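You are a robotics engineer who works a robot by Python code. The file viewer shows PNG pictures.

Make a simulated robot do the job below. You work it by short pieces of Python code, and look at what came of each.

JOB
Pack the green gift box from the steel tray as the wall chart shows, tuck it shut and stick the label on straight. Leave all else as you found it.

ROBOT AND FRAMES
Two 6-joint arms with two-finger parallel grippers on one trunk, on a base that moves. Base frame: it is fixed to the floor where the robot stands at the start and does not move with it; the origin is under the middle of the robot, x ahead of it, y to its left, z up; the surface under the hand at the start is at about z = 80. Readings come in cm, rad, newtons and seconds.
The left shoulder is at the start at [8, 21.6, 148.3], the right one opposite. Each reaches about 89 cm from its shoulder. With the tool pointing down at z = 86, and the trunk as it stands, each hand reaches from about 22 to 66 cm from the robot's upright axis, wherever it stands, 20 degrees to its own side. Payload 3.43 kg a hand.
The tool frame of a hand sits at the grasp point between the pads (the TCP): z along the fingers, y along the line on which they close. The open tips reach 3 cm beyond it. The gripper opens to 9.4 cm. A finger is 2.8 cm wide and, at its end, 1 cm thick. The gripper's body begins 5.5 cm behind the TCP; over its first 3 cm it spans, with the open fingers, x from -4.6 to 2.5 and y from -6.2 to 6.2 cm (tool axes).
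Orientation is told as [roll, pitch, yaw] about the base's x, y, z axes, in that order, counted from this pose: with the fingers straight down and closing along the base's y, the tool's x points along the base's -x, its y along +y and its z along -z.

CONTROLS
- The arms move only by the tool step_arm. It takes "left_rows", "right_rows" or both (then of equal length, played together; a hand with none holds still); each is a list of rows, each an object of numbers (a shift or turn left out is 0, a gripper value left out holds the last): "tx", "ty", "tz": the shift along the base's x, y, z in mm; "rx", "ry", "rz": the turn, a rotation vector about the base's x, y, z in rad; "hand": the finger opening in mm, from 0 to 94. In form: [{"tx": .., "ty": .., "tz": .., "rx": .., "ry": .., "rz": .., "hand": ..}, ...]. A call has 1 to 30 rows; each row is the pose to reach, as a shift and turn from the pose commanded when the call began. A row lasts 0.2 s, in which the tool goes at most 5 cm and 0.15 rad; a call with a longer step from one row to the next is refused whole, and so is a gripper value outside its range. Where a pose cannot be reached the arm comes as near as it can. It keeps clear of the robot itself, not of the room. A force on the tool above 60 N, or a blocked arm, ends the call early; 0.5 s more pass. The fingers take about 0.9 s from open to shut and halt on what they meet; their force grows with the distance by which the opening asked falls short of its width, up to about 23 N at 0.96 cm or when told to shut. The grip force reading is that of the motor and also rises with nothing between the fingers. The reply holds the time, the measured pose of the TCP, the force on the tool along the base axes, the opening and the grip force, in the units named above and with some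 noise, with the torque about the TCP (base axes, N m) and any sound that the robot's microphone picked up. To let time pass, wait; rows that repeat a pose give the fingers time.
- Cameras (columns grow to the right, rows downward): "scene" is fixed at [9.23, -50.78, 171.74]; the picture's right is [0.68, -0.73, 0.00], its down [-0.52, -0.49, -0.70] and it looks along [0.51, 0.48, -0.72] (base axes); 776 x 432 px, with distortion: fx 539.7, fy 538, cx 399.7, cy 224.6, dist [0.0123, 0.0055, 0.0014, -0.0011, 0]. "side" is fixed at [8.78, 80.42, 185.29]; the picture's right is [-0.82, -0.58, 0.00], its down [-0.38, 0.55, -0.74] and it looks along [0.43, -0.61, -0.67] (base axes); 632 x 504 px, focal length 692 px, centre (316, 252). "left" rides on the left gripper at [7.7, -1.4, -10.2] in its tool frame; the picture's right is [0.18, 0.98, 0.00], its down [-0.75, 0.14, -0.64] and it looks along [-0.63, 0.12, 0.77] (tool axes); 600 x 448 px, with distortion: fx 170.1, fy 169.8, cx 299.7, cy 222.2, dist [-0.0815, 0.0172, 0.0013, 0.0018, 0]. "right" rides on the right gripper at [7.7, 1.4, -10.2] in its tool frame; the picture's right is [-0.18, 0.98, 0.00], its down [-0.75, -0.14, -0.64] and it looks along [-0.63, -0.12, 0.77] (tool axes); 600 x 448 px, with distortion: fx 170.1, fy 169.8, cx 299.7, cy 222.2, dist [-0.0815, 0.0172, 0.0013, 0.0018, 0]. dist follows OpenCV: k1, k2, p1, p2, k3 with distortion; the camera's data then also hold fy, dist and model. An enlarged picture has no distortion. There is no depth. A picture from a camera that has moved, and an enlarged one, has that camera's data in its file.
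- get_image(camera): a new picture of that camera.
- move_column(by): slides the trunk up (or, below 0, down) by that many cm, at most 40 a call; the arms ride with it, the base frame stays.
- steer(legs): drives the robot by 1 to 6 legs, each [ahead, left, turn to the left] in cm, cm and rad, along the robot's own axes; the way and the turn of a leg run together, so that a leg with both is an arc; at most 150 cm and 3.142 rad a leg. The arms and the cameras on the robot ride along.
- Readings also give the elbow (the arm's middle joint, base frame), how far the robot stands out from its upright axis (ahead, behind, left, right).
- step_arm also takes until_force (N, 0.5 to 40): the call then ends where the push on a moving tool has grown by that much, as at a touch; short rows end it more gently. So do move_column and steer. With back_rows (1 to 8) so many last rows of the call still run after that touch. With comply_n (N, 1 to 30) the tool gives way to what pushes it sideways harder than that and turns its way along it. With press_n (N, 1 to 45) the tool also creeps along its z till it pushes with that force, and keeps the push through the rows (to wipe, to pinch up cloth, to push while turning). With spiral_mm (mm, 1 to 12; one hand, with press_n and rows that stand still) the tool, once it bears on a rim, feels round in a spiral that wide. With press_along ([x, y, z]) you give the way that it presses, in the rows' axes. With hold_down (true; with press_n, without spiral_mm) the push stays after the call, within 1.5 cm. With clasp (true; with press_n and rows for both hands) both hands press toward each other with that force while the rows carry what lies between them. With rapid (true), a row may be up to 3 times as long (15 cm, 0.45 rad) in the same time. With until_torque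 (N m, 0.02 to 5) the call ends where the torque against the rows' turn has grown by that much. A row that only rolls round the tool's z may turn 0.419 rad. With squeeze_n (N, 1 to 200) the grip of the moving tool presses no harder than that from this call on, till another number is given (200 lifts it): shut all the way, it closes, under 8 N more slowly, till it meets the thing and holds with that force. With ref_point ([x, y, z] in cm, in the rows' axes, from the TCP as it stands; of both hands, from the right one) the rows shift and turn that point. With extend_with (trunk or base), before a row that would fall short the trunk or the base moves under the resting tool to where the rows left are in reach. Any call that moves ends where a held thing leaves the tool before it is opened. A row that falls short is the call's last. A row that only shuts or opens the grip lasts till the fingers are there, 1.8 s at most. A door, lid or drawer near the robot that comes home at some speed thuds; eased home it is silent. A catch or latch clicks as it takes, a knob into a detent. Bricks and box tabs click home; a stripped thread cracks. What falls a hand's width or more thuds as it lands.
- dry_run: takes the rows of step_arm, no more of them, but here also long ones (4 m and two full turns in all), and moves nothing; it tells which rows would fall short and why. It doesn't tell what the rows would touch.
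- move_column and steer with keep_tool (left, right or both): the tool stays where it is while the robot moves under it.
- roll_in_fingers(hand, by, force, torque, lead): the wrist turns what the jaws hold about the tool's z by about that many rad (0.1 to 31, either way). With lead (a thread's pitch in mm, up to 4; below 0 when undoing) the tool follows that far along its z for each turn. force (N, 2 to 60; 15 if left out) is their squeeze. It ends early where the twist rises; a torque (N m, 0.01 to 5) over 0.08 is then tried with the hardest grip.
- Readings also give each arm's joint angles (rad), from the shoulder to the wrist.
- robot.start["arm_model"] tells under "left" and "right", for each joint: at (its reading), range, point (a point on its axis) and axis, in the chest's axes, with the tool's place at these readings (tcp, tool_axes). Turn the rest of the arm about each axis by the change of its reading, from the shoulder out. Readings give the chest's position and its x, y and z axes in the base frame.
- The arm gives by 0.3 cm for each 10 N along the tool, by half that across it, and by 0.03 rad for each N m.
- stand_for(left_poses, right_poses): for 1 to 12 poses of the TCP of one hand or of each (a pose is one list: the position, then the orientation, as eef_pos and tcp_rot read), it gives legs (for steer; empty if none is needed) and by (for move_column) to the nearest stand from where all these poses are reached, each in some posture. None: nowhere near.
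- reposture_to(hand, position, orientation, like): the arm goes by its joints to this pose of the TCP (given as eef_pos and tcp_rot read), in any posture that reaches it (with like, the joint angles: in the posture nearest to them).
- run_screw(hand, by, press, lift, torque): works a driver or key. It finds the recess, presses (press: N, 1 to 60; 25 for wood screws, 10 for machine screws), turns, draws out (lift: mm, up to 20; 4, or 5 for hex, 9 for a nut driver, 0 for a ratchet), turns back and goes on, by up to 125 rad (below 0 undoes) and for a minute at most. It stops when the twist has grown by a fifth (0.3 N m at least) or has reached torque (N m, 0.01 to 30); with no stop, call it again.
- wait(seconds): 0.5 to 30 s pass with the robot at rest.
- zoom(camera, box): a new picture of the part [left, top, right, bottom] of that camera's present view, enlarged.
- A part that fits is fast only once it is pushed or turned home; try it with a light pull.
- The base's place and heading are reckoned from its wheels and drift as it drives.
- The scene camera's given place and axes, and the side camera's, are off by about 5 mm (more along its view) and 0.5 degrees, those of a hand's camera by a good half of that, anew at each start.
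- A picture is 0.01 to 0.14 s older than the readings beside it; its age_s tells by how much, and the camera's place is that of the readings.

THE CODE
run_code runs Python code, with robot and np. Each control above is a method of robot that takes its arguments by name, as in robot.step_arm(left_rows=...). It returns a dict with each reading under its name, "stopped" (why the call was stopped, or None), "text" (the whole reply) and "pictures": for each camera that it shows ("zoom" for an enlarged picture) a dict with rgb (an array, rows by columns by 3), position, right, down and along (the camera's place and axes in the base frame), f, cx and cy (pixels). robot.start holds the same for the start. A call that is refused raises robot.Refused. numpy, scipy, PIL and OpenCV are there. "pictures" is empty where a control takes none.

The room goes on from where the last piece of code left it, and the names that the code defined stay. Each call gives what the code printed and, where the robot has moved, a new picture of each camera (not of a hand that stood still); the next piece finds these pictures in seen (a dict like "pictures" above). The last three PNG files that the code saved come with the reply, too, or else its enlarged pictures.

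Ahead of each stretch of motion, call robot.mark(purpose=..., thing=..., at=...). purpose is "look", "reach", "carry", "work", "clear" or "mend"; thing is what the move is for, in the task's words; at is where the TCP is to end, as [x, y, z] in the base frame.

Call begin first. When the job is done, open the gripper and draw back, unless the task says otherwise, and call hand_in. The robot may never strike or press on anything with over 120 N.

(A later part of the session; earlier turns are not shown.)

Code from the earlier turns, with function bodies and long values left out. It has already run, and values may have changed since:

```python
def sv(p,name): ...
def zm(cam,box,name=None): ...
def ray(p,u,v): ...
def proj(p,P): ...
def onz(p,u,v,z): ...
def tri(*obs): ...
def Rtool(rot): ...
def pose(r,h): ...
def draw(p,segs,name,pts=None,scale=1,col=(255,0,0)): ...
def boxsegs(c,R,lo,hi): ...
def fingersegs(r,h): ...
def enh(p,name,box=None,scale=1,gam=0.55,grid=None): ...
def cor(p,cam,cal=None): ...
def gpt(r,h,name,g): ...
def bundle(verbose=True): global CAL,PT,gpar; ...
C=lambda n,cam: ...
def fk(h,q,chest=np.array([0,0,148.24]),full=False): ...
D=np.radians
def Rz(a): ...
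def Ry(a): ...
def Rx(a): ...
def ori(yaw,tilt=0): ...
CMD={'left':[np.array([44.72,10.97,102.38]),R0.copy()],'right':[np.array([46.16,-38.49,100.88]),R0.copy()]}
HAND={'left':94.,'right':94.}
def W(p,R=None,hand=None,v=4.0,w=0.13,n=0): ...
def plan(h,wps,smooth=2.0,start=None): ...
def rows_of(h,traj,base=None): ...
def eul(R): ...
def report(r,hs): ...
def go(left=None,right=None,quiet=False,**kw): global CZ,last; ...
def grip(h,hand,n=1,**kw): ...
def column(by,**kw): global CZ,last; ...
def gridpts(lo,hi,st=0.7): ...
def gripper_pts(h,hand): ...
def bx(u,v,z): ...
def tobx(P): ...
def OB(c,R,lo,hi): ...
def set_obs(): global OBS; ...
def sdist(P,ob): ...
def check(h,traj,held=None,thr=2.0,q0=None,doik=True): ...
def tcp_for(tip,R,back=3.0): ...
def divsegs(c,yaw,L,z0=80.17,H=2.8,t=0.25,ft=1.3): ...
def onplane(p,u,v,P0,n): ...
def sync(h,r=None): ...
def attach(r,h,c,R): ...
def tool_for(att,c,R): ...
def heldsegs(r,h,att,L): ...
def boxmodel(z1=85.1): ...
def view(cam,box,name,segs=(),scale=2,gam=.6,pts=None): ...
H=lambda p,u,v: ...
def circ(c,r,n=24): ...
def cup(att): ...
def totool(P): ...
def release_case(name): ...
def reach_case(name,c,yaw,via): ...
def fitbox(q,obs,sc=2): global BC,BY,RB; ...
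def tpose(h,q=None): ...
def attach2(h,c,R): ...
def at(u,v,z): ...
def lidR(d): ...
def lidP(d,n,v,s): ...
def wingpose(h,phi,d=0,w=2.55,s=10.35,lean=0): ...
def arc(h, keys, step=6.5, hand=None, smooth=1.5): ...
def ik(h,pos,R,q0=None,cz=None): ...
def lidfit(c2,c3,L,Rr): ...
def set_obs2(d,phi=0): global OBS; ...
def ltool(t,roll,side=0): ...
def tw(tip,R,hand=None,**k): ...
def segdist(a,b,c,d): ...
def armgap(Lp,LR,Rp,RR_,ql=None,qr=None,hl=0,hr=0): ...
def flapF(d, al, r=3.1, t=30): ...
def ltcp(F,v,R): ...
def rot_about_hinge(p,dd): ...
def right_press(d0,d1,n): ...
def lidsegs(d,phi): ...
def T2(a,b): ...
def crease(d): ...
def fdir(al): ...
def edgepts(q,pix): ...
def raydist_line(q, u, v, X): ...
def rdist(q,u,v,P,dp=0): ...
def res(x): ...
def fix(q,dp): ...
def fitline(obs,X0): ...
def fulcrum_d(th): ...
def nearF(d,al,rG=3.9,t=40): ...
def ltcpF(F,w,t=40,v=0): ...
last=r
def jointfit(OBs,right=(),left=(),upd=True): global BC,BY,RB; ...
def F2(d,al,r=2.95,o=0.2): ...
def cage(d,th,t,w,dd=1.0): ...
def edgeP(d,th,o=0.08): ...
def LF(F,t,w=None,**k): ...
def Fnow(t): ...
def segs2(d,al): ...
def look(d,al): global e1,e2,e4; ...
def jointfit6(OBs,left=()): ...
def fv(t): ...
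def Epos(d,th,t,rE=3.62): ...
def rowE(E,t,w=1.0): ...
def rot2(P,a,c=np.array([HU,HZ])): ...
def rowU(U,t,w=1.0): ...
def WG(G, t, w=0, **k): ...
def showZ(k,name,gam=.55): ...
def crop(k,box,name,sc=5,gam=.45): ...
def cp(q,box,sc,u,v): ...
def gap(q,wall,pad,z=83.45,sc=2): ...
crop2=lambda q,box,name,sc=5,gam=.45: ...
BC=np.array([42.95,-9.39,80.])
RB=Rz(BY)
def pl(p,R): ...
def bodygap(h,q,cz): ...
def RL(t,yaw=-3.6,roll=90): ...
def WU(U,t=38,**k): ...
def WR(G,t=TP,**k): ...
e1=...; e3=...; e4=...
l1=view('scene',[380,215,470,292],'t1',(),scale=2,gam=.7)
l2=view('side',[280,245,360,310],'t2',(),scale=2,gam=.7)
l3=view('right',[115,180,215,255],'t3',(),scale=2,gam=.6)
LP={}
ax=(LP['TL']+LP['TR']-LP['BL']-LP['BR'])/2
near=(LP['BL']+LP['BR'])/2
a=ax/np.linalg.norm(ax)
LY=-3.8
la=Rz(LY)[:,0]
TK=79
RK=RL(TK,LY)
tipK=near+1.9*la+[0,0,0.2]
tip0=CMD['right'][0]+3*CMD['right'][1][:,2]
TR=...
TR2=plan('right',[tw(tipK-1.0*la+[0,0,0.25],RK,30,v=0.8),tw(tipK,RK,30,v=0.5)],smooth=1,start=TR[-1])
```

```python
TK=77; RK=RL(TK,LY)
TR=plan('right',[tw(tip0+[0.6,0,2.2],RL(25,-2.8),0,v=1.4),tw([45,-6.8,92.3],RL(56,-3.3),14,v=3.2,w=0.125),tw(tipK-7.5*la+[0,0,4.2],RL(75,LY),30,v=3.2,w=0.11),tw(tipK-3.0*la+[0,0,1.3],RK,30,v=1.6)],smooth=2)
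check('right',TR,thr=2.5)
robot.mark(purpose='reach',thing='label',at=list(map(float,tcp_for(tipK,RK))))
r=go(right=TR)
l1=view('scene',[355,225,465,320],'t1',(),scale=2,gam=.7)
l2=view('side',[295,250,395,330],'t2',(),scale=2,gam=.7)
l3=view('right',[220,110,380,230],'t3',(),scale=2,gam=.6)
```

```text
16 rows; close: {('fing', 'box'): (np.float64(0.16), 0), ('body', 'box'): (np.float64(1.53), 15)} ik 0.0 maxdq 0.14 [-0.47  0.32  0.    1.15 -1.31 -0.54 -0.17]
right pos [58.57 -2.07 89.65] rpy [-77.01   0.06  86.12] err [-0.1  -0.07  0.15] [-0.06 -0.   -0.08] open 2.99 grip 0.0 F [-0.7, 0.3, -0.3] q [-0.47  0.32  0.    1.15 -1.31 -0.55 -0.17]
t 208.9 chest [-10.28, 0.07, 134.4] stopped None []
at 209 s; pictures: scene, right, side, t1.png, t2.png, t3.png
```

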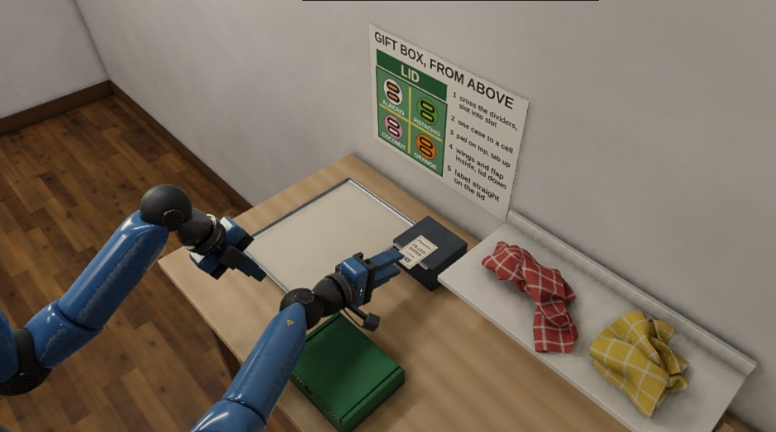

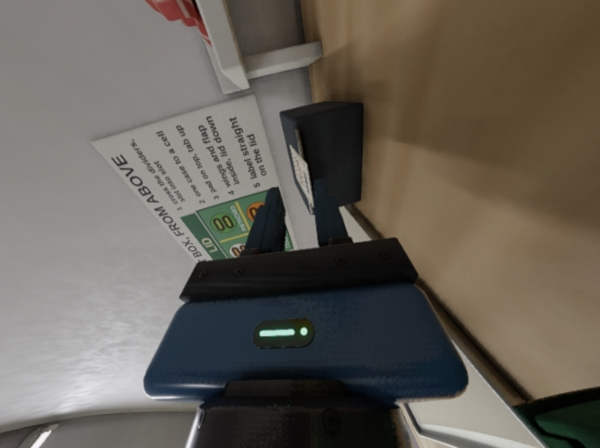

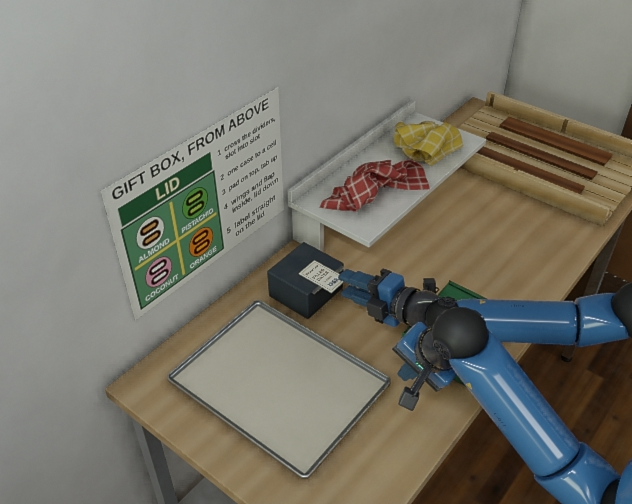

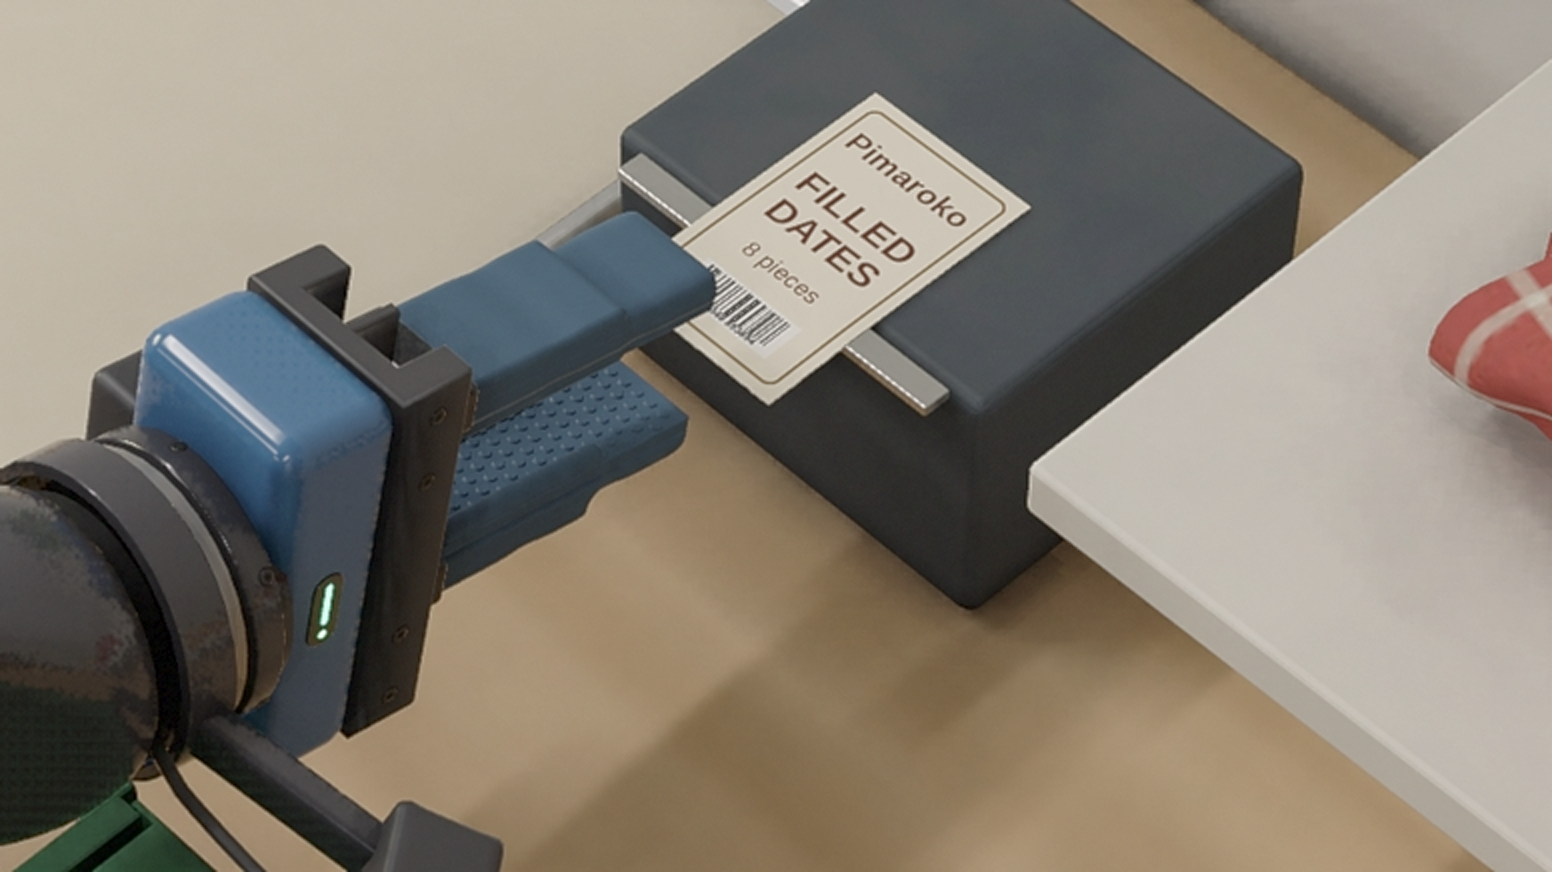

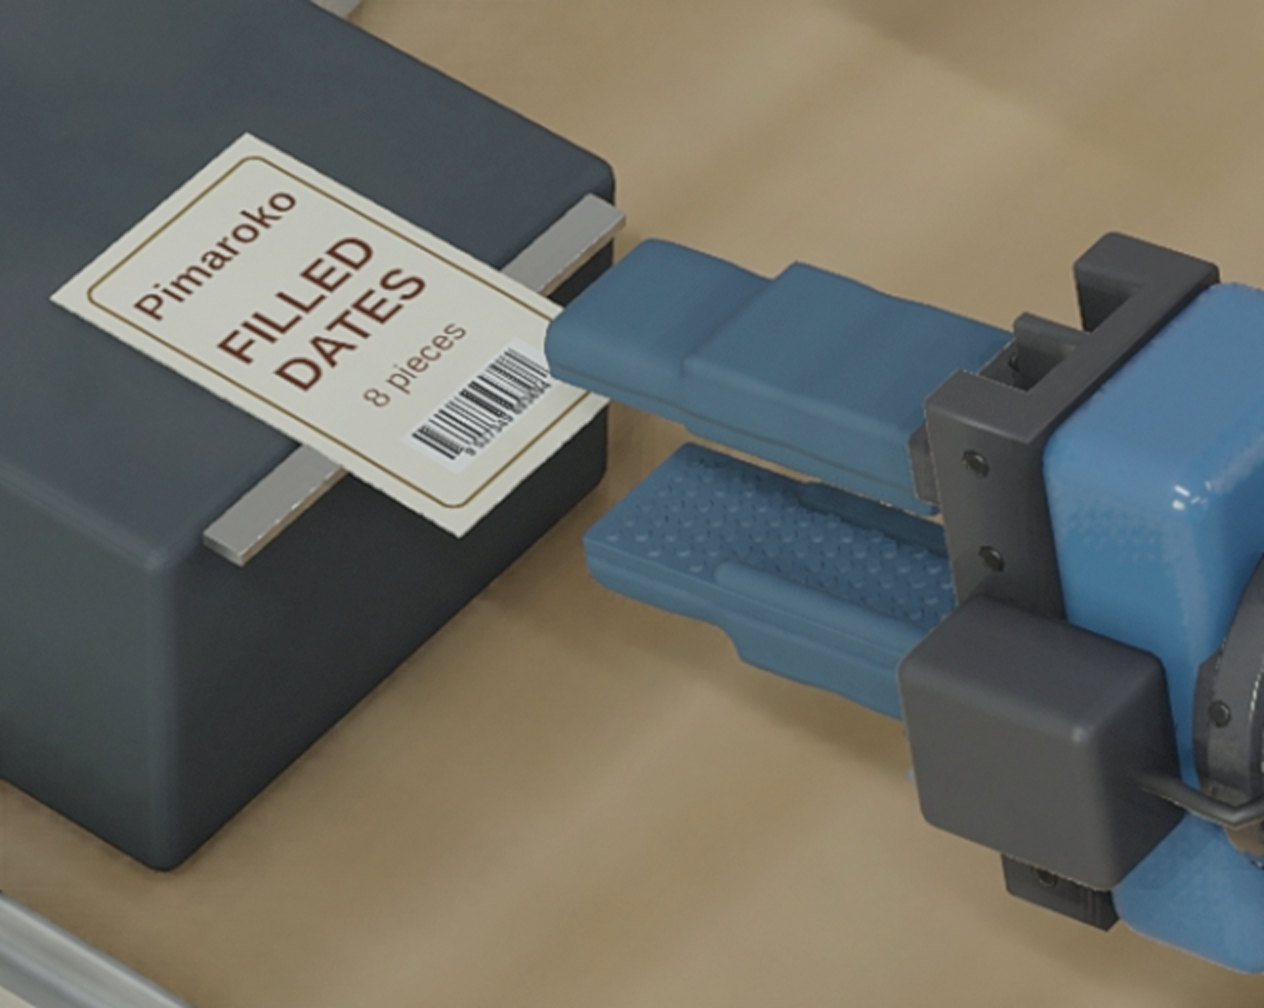

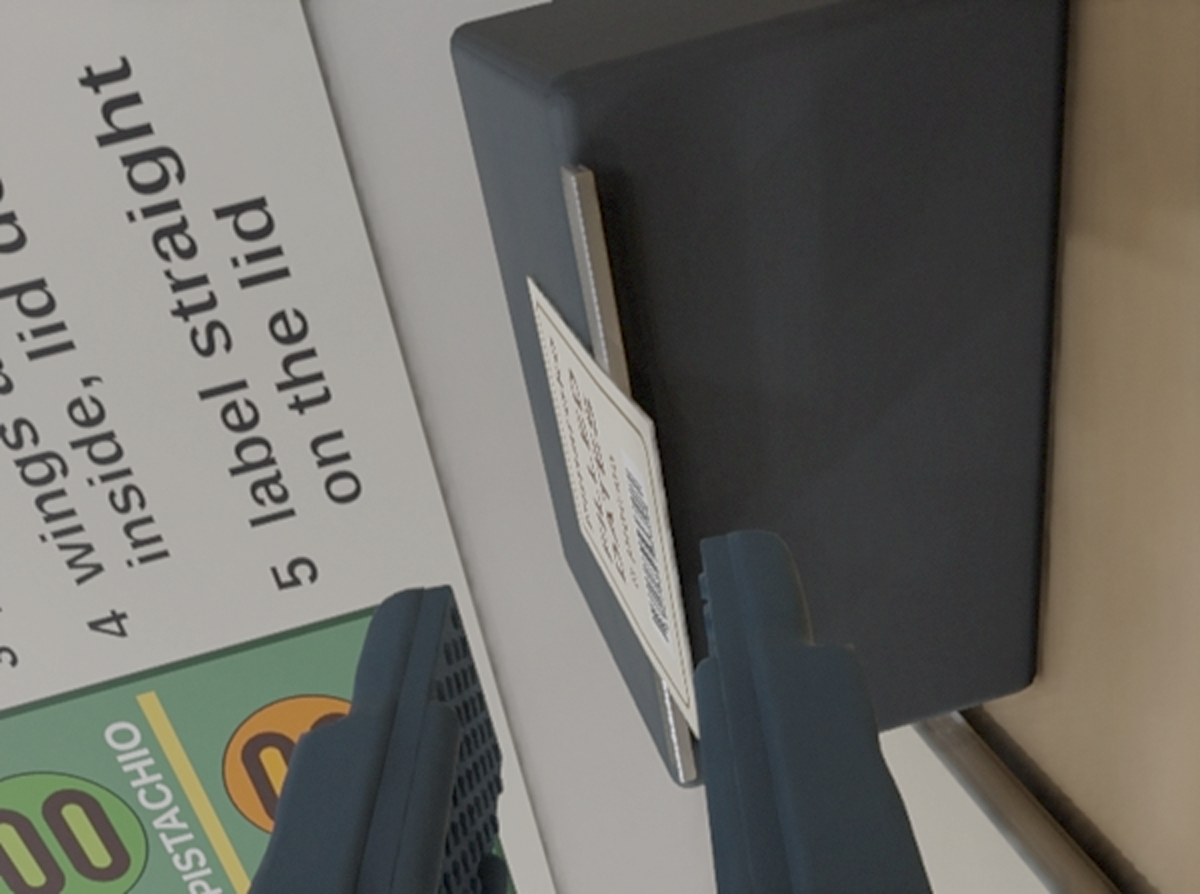

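```python
Pc=tri(H(l1,688,416),H(l2,690,445)); print(Pc)
p,R=CMD['right']; model=p+R@[1.1,0,3]+(-1.5)*np.array([np.cos(D(TK))*la[0],np.cos(D(TK))*la[1],np.sin(D(TK))]); print('model',model,'R x',R[:,0])
err=Pc[0]-model; print('err',err)
err=np.clip(err,-.35,.35)*[1,0,1]
TR2=plan('right',[tw(tipK-err-1.5*la+[0,0,0.4],RK,30,v=0.8),tw(tipK-err,RK,30,v=0.55)],smooth=1)
check('right',TR2,thr=2.5)
r=go(right=TR2,until_force=6)
if not r['stopped']:
    r=grip('right',0,1,squeeze_n=10)
l1=view('scene',[355,225,465,320],'t1',(),scale=2,gam=.7)
l2=view('side',[295,250,395,330],'t2',(),scale=2,gam=.7)
l3=view('right',[220,100,380,220],'t3',(),scale=2,gam=.6)
```

```text
(array([61.1 , -3.62, 87.25]), array([0.03, 0.03]))
model [61.17 -3.27 87.37] R x [-0.07 -1.   -0.  ]
err [-0.08 -0.35 -0.12]
7 rows; close: {('body', 'box'): (np.float64(1.24), 2), ('fing', 'disp'): (np.float64(1.35), 6)} ik 0.0 maxdq 0.04 [-0.44  0.43  0.    0.94 -1.47 -0.49  0.01]
right pos [61.73 -2.32 88.33] rpy [-77.01   0.11  86.12] err [-0.01 -0.12  0.01] [-0.11  0.   -0.08] open 2.99 grip 0.1 F [1.5, -0.4, 0.0] q [-0.44  0.43  0.    0.94 -1.47 -0.5   0.01]
t 210.9 chest [-10.28, 0.08, 134.4] stopped None []
right pos [61.72 -2.3  88.37] rpy [-77.01   0.11  86.12] err [-0.02 -0.1   0.05] [-0.11  0.   -0.08] open 0.01 grip 19.0 F [0.3, 0.3, -0.5] q [-0.44  0.43  0.    0.94 -1.47 -0.5   0.01]
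t 212.7 chest [-10.3, 0.08, 134.4] stopped None []
at 213 s; pictures: scene, right, side, t1.png, t2.png, t3.png
```

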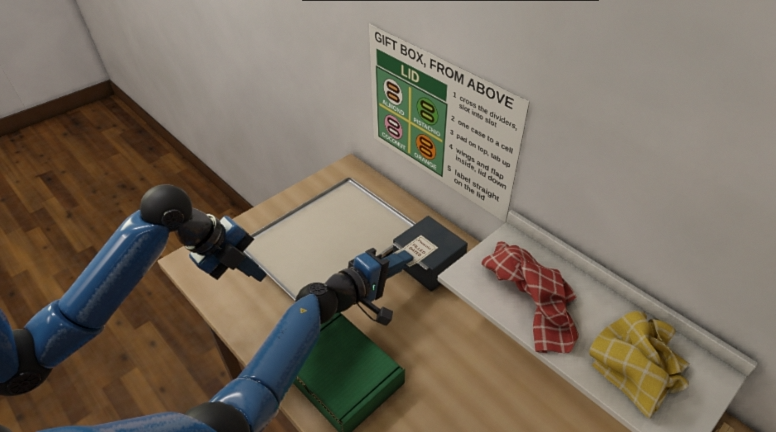

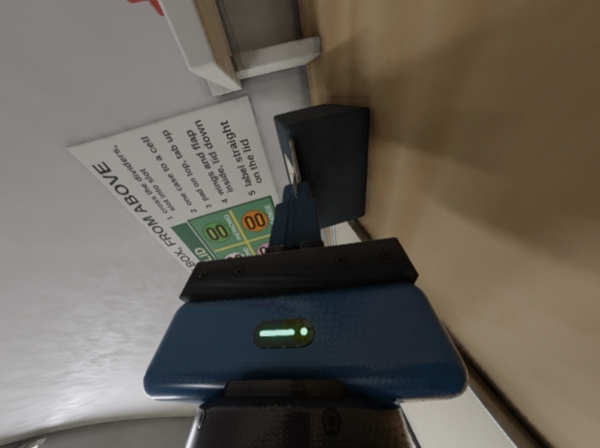

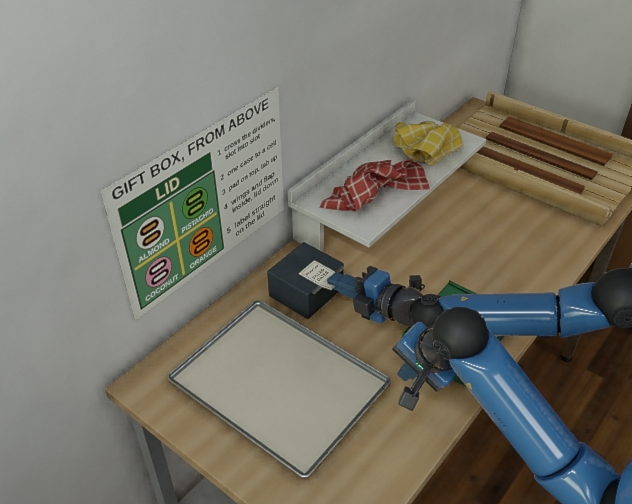

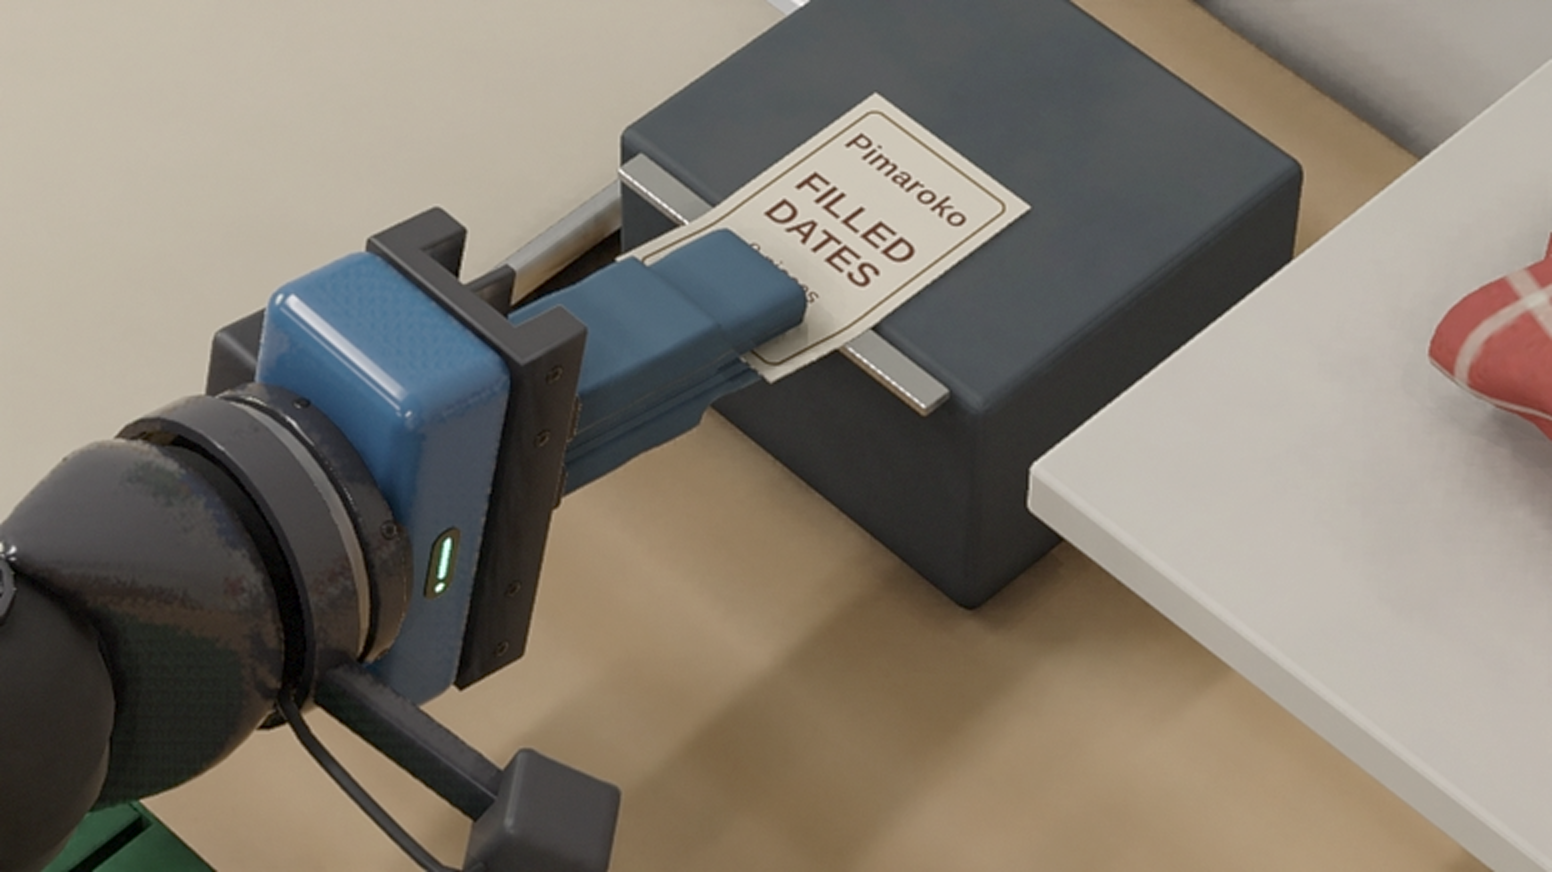

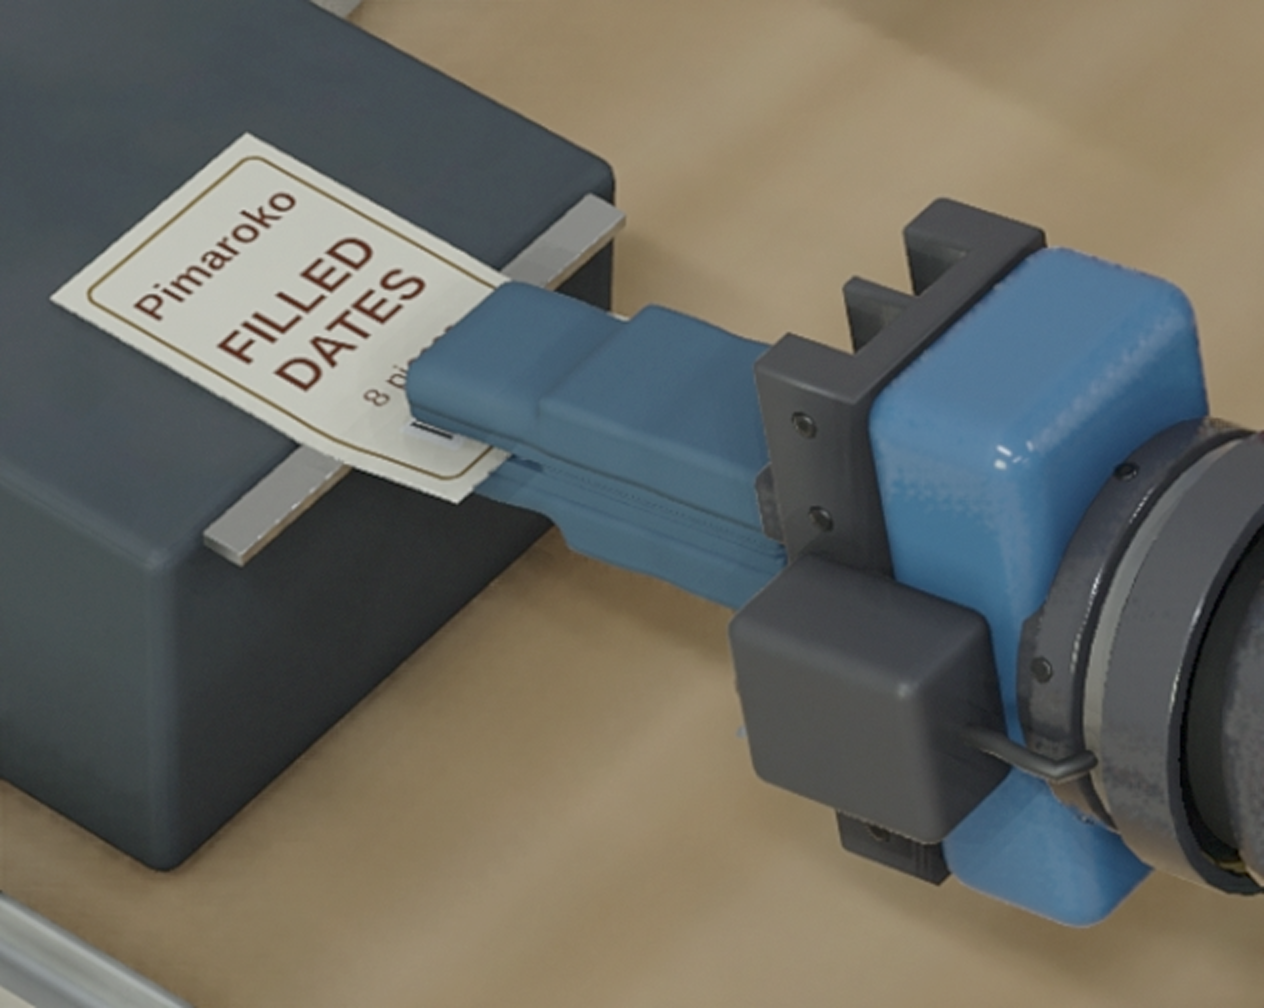

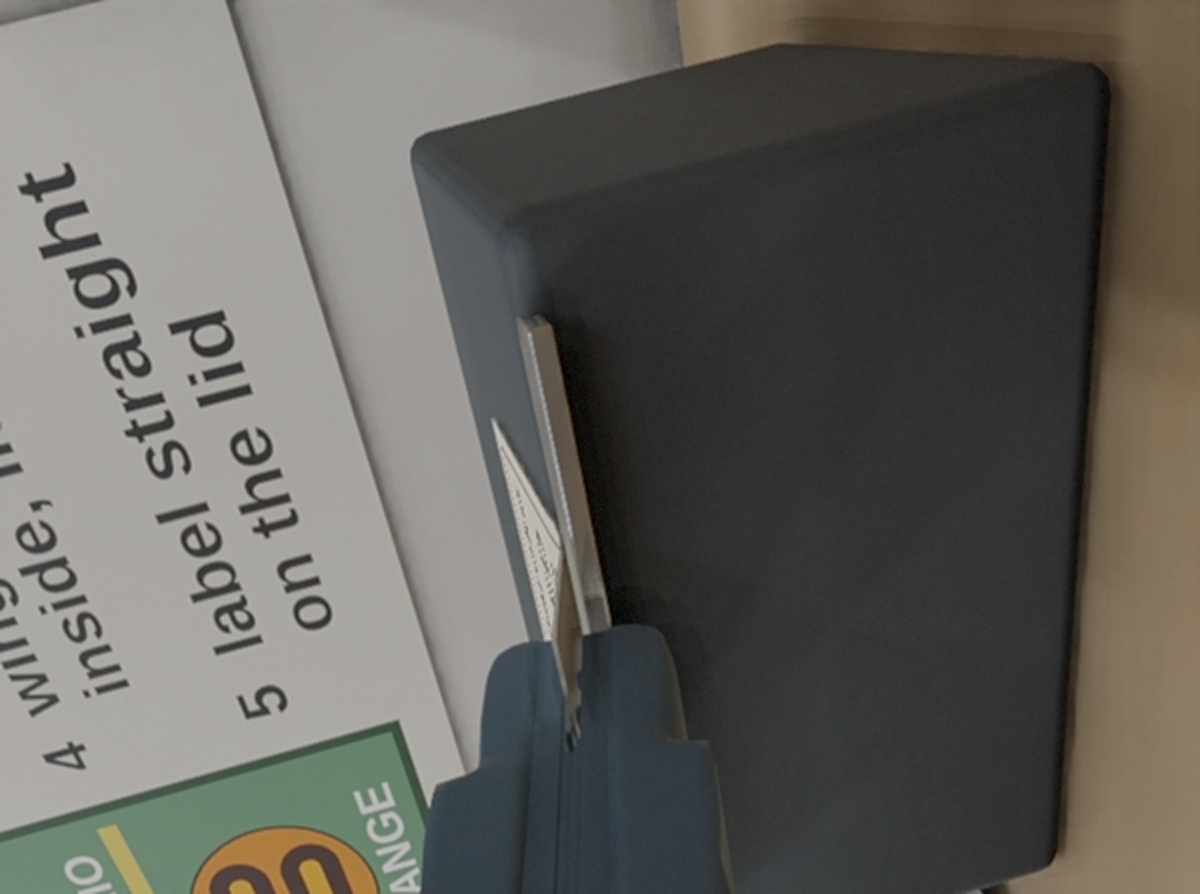

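```python
tipC=CMD['right'][0]+3*RK[:,2]
TR=plan('right',[tw(tipC+0.3*la+[0,0,1.4],RK,0,v=0.45),tw(tipC+1.3*la+[0,0,4.0],RK,0,v=0.55),tw(tipC+0.8*la+[0,0,5.6],RK,0,v=0.6)],smooth=1)
robot.mark(purpose='carry',thing='label',at=list(map(float,tcp_for(bx(-2.3,0,86.8),RK))))
r=go(right=TR,until_force=9)
print(r['text'][-200:])
l1=view('scene',[355,205,465,310],'t1',(),scale=2,gam=.7)
l2=view('side',[290,230,390,310],'t2',(),scale=2,gam=.7)
l3=view('right',[220,100,380,220],'t3',(),scale=2,gam=.6)
```

```text
right pos [62.55 -2.33 94.01] rpy [-76.89   0.06  86.12] err [ 0.01 -0.08  0.09] [-0.05  0.11 -0.08] open 0.04 grip 19.6 F [0.2, 0.2, 0.1] q [-0.43  0.41  0.    1.16 -1.13 -0.54 -0.38]
t 215.7 chest [-10.27, 0.07, 134.4] stopped None []
16.5]
robot x, y, heading: [-10.43, 0.31, -0.0]
stands out: [76.1, 37.6, 30.5, 30.8]
chest position: [-10.27, 0.07, 134.4]
chest axes: [[1.0, 0.0004, -0.0002], [-0.0004, 1.0, 0.0], [0.0002, 0.0, 1.0]]
at 216 s; pictures: scene, right, side, t1.png, t2.png, t3.png
```

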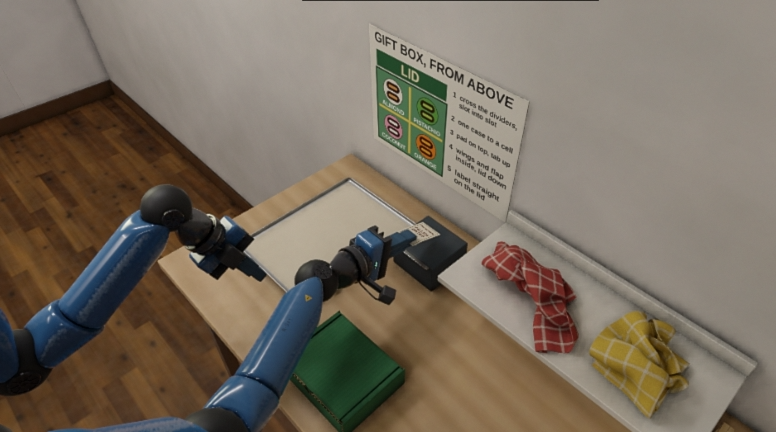

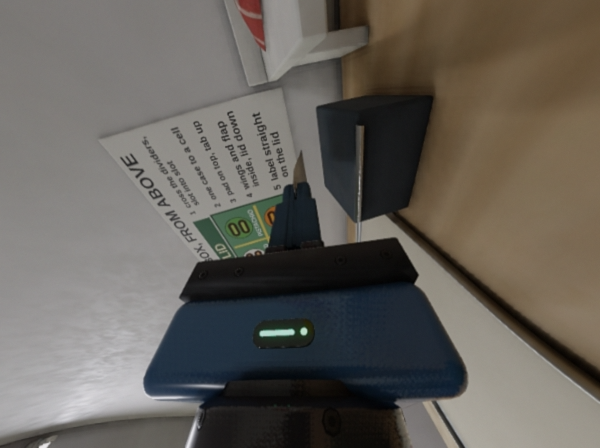

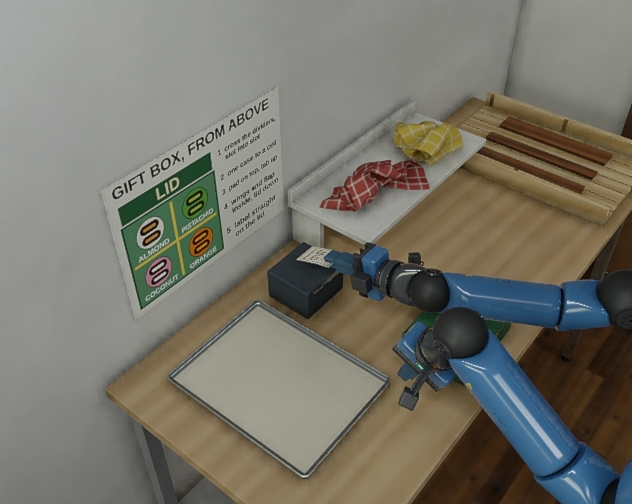

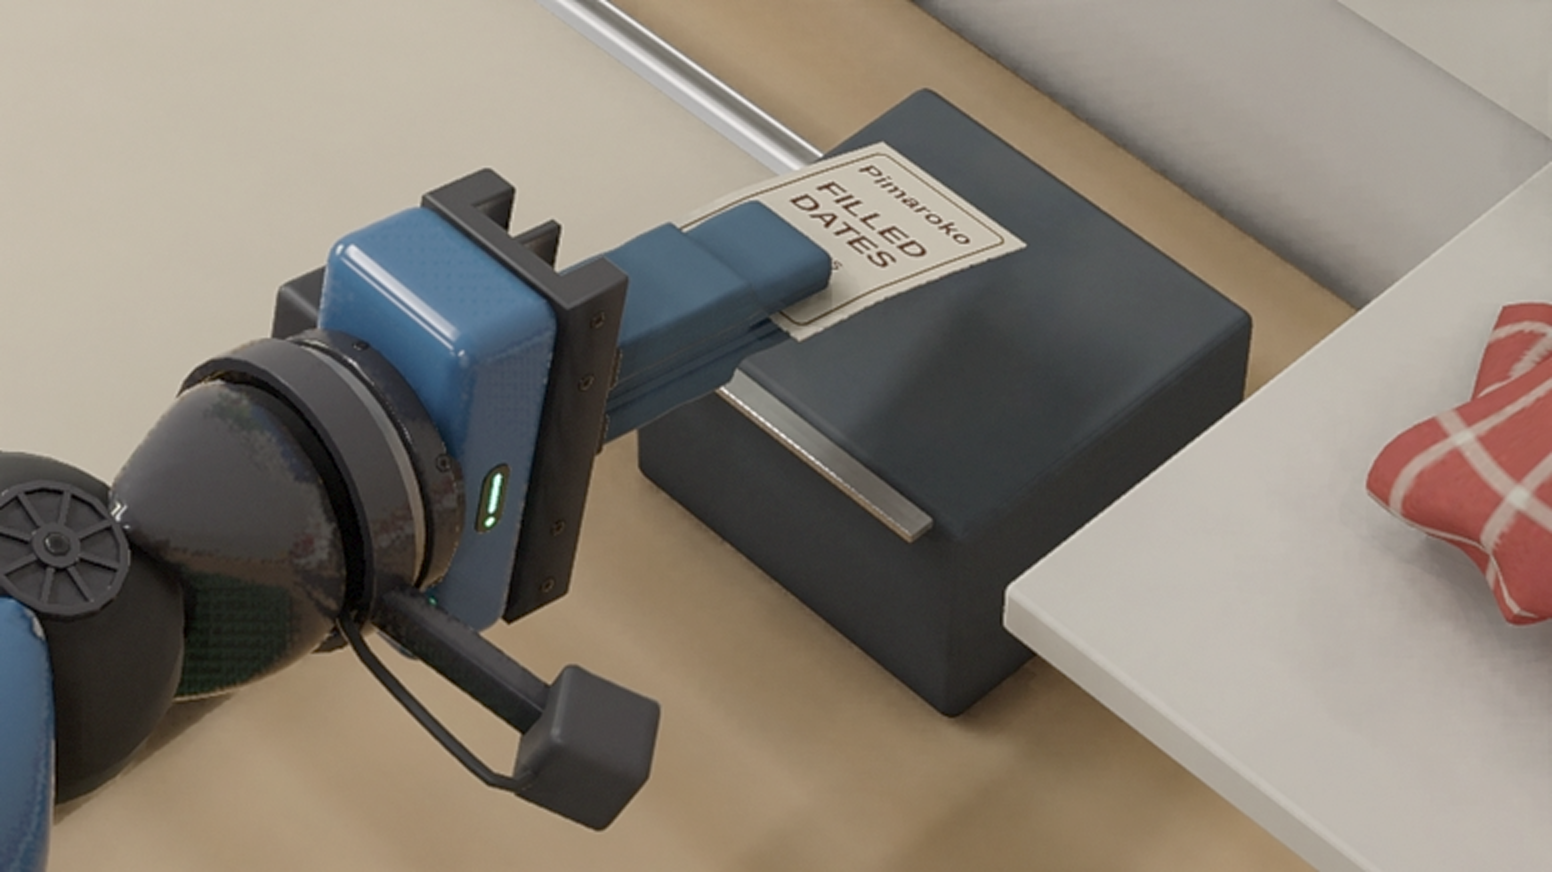

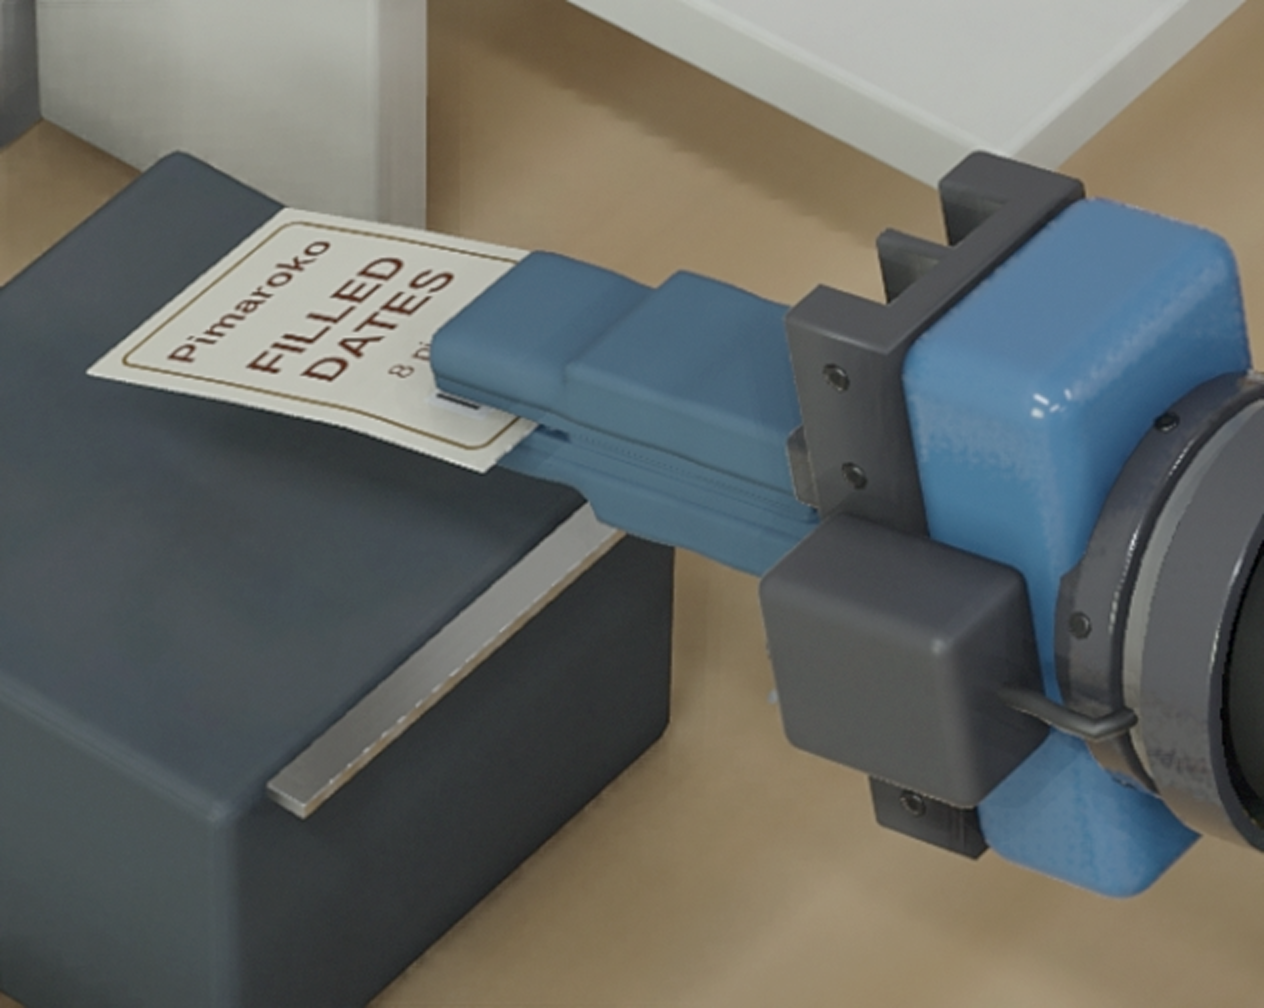

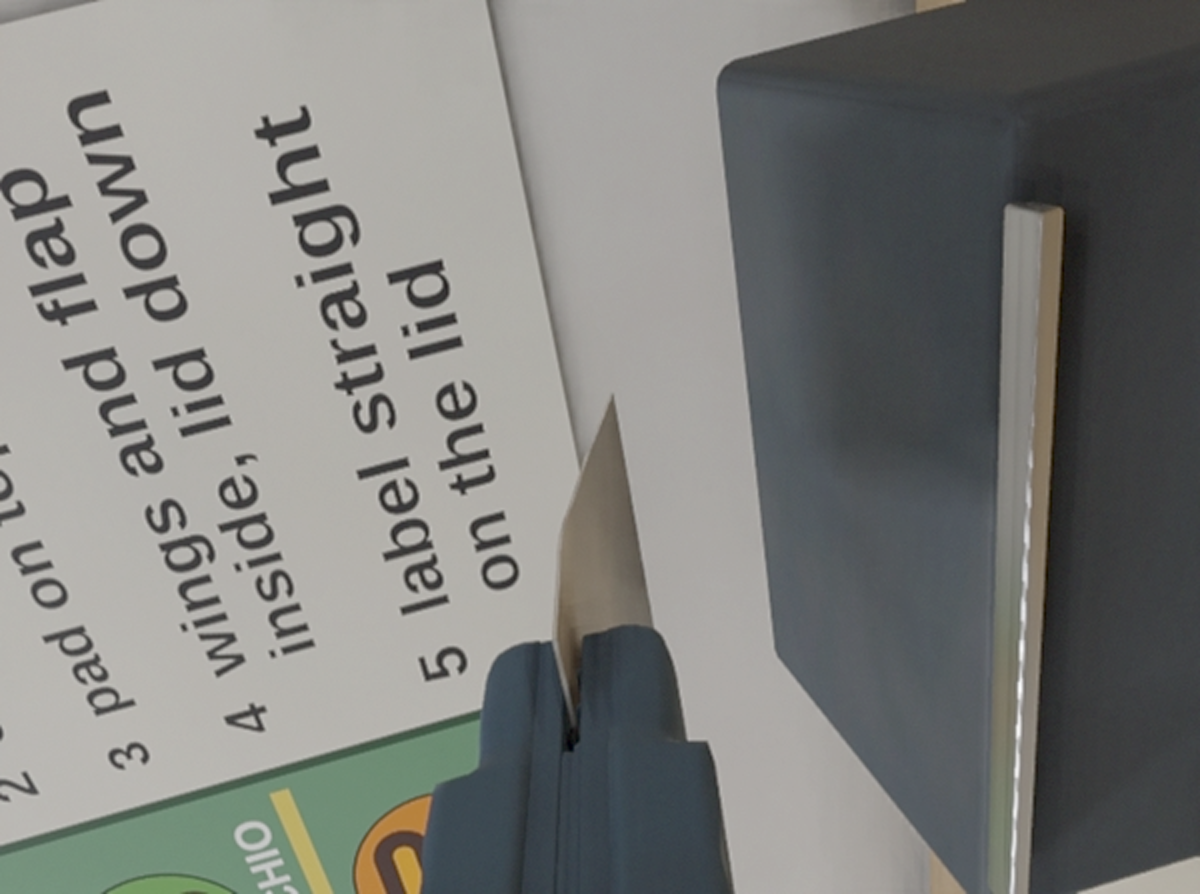

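```python
TLp=tri(H(l1,885,141),H(l2,86,374)); TRp=tri(H(l1,1027,245),H(l2,287,208)); print(TLp,TRp)
tipN=CMD['right'][0]+3*RK[:,2]; Rl=Rz(LY)
print('TL',(TLp[0]-tipN)@Rl,'TR',(TRp[0]-tipN)@Rl)
e=TLp[0]-TRp[0]; print('far edge yaw',np.degrees(np.arctan2(-e[0],e[1])))
n=Rl[:,1]
print('left edge',[((onplane(*H(l2,u,v),TLp[0],n)-tipN)@Rl)[[0,2]] for u,v in((86,374),(190,394),(275,411),(350,429),(420,450),(486,472))])
print('right edge',[((onplane(*H(l1,u,v),TRp[0],n)-tipN)@Rl)[[0,2]] for u,v in((1027,245),(960,268),(900,289),(850,314),(802,341))])
```

```text
(array([71.74, -0.34, 91.07]), array([0.03, 0.03])) (array([71.37, -5.35, 91.12]), array([0., 0.]))
TL [ 6.14  2.51 -2.17] TR [ 6.1  -2.5  -2.12]
far edge yaw -4.253179520972833
left edge [array([ 6.11, -2.19]), array([ 3.94, -1.36]), array([ 2.2 , -0.71]), array([ 0.7 , -0.21]), array([-0.69,  0.16]), array([-1.98,  0.46])]
right edge [array([ 6.1 , -2.12]), array([ 3.64, -1.16]), array([ 1.51, -0.34]), array([-0.21,  0.06]), array([-1.82,  0.32])]
at 216 s; pictures: none, as the robot has not moved
```

```python
print(CMD,HAND)
qs=view('scene',[265,310,425,432],'s1.png',[],scale=5)
qr=view('right',[150,60,450,300],'r1.png',[],scale=3)
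```

```text
{'left': [array([38., 13., 95.]), array([[ 0.13,  0.9 ,  0.42],
       [ 0.97, -0.04, -0.23],
       [-0.19,  0.44, -0.88]])], 'right': [array([62.54, -2.25, 93.92]), array([[-0.07, -0.22,  0.97],
       [-1.  ,  0.01, -0.06],
       [-0.  , -0.97, -0.22]])]} {'left': np.float64(0.0), 'right': np.float64(0.0)}
at 216 s; pictures: r1.png.png
```

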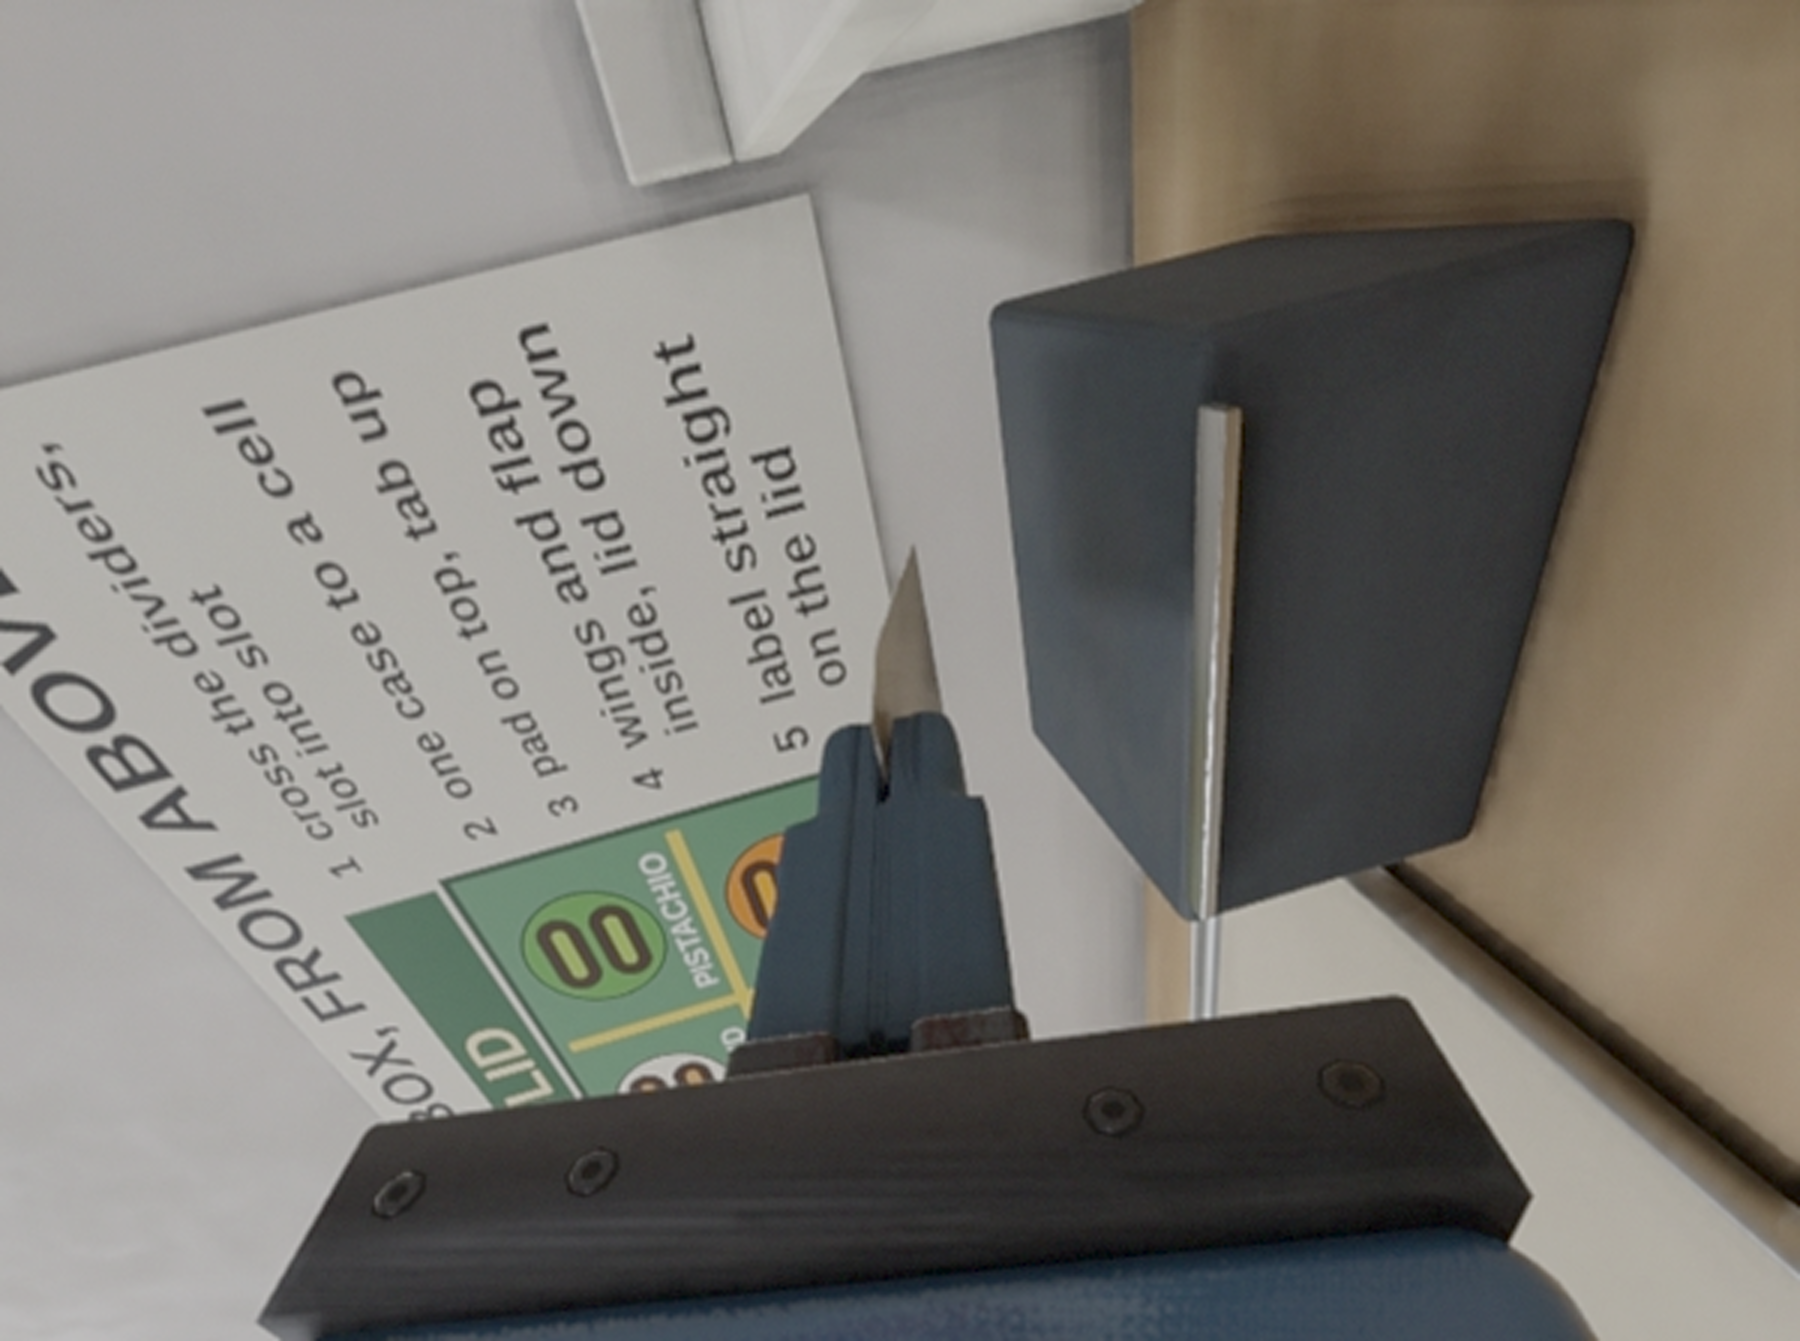

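```python
from PIL import Image
ims=[]
for c in ('scene','side','left'):
    r=robot.get_image(camera=c); p=r['pictures'][c]
    im=Image.fromarray((255*(p['rgb']/255.)**.7).astype(np.uint8)); im=im.resize((im.width*2,im.height*2),Image.LANCZOS); im.save(f'full_{c}.png')
print(OBS)
```

```text
{'disp': (array([0., 0., 0.]), array([[ 1.  ,  0.06,  0.  ],
       [-0.06,  1.  , -0.  ],
       [-0.  ,  0.  ,  1.  ]]), array([65.7, -3.8, 80. ]), array([77.5,  7.3, 87.5])), 'shelf': (array([0., 0., 0.]), array([[1., 0., 0.],
       [0., 1., 0.],
       [0., 0., 1.]]), array([ 60., -70.,  80.]), array([ 87., -11.,  93.])), 'table': (array([0., 0., 0.]), array([[1., 0., 0.],
       [0., 1., 0.],
       [0., 0., 1.]]), array([  24., -100.,   70.]), array([88.  , 42.  , 80.15])), 'box': (array([39.31, -9.18,  0.  ]), array([[ 1.  ,  0.05,  0.  ],
       [-0.05,  1.  , -0.  ],
       [-0.  ,  0.  ,  1.  ]]), array([-7.35, -8.9 , 80.  ]), array([ 7.3,  8.9, 85.2]))}
at 216 s; pictures: full_scene.png, full_side.png, full_left.png
```

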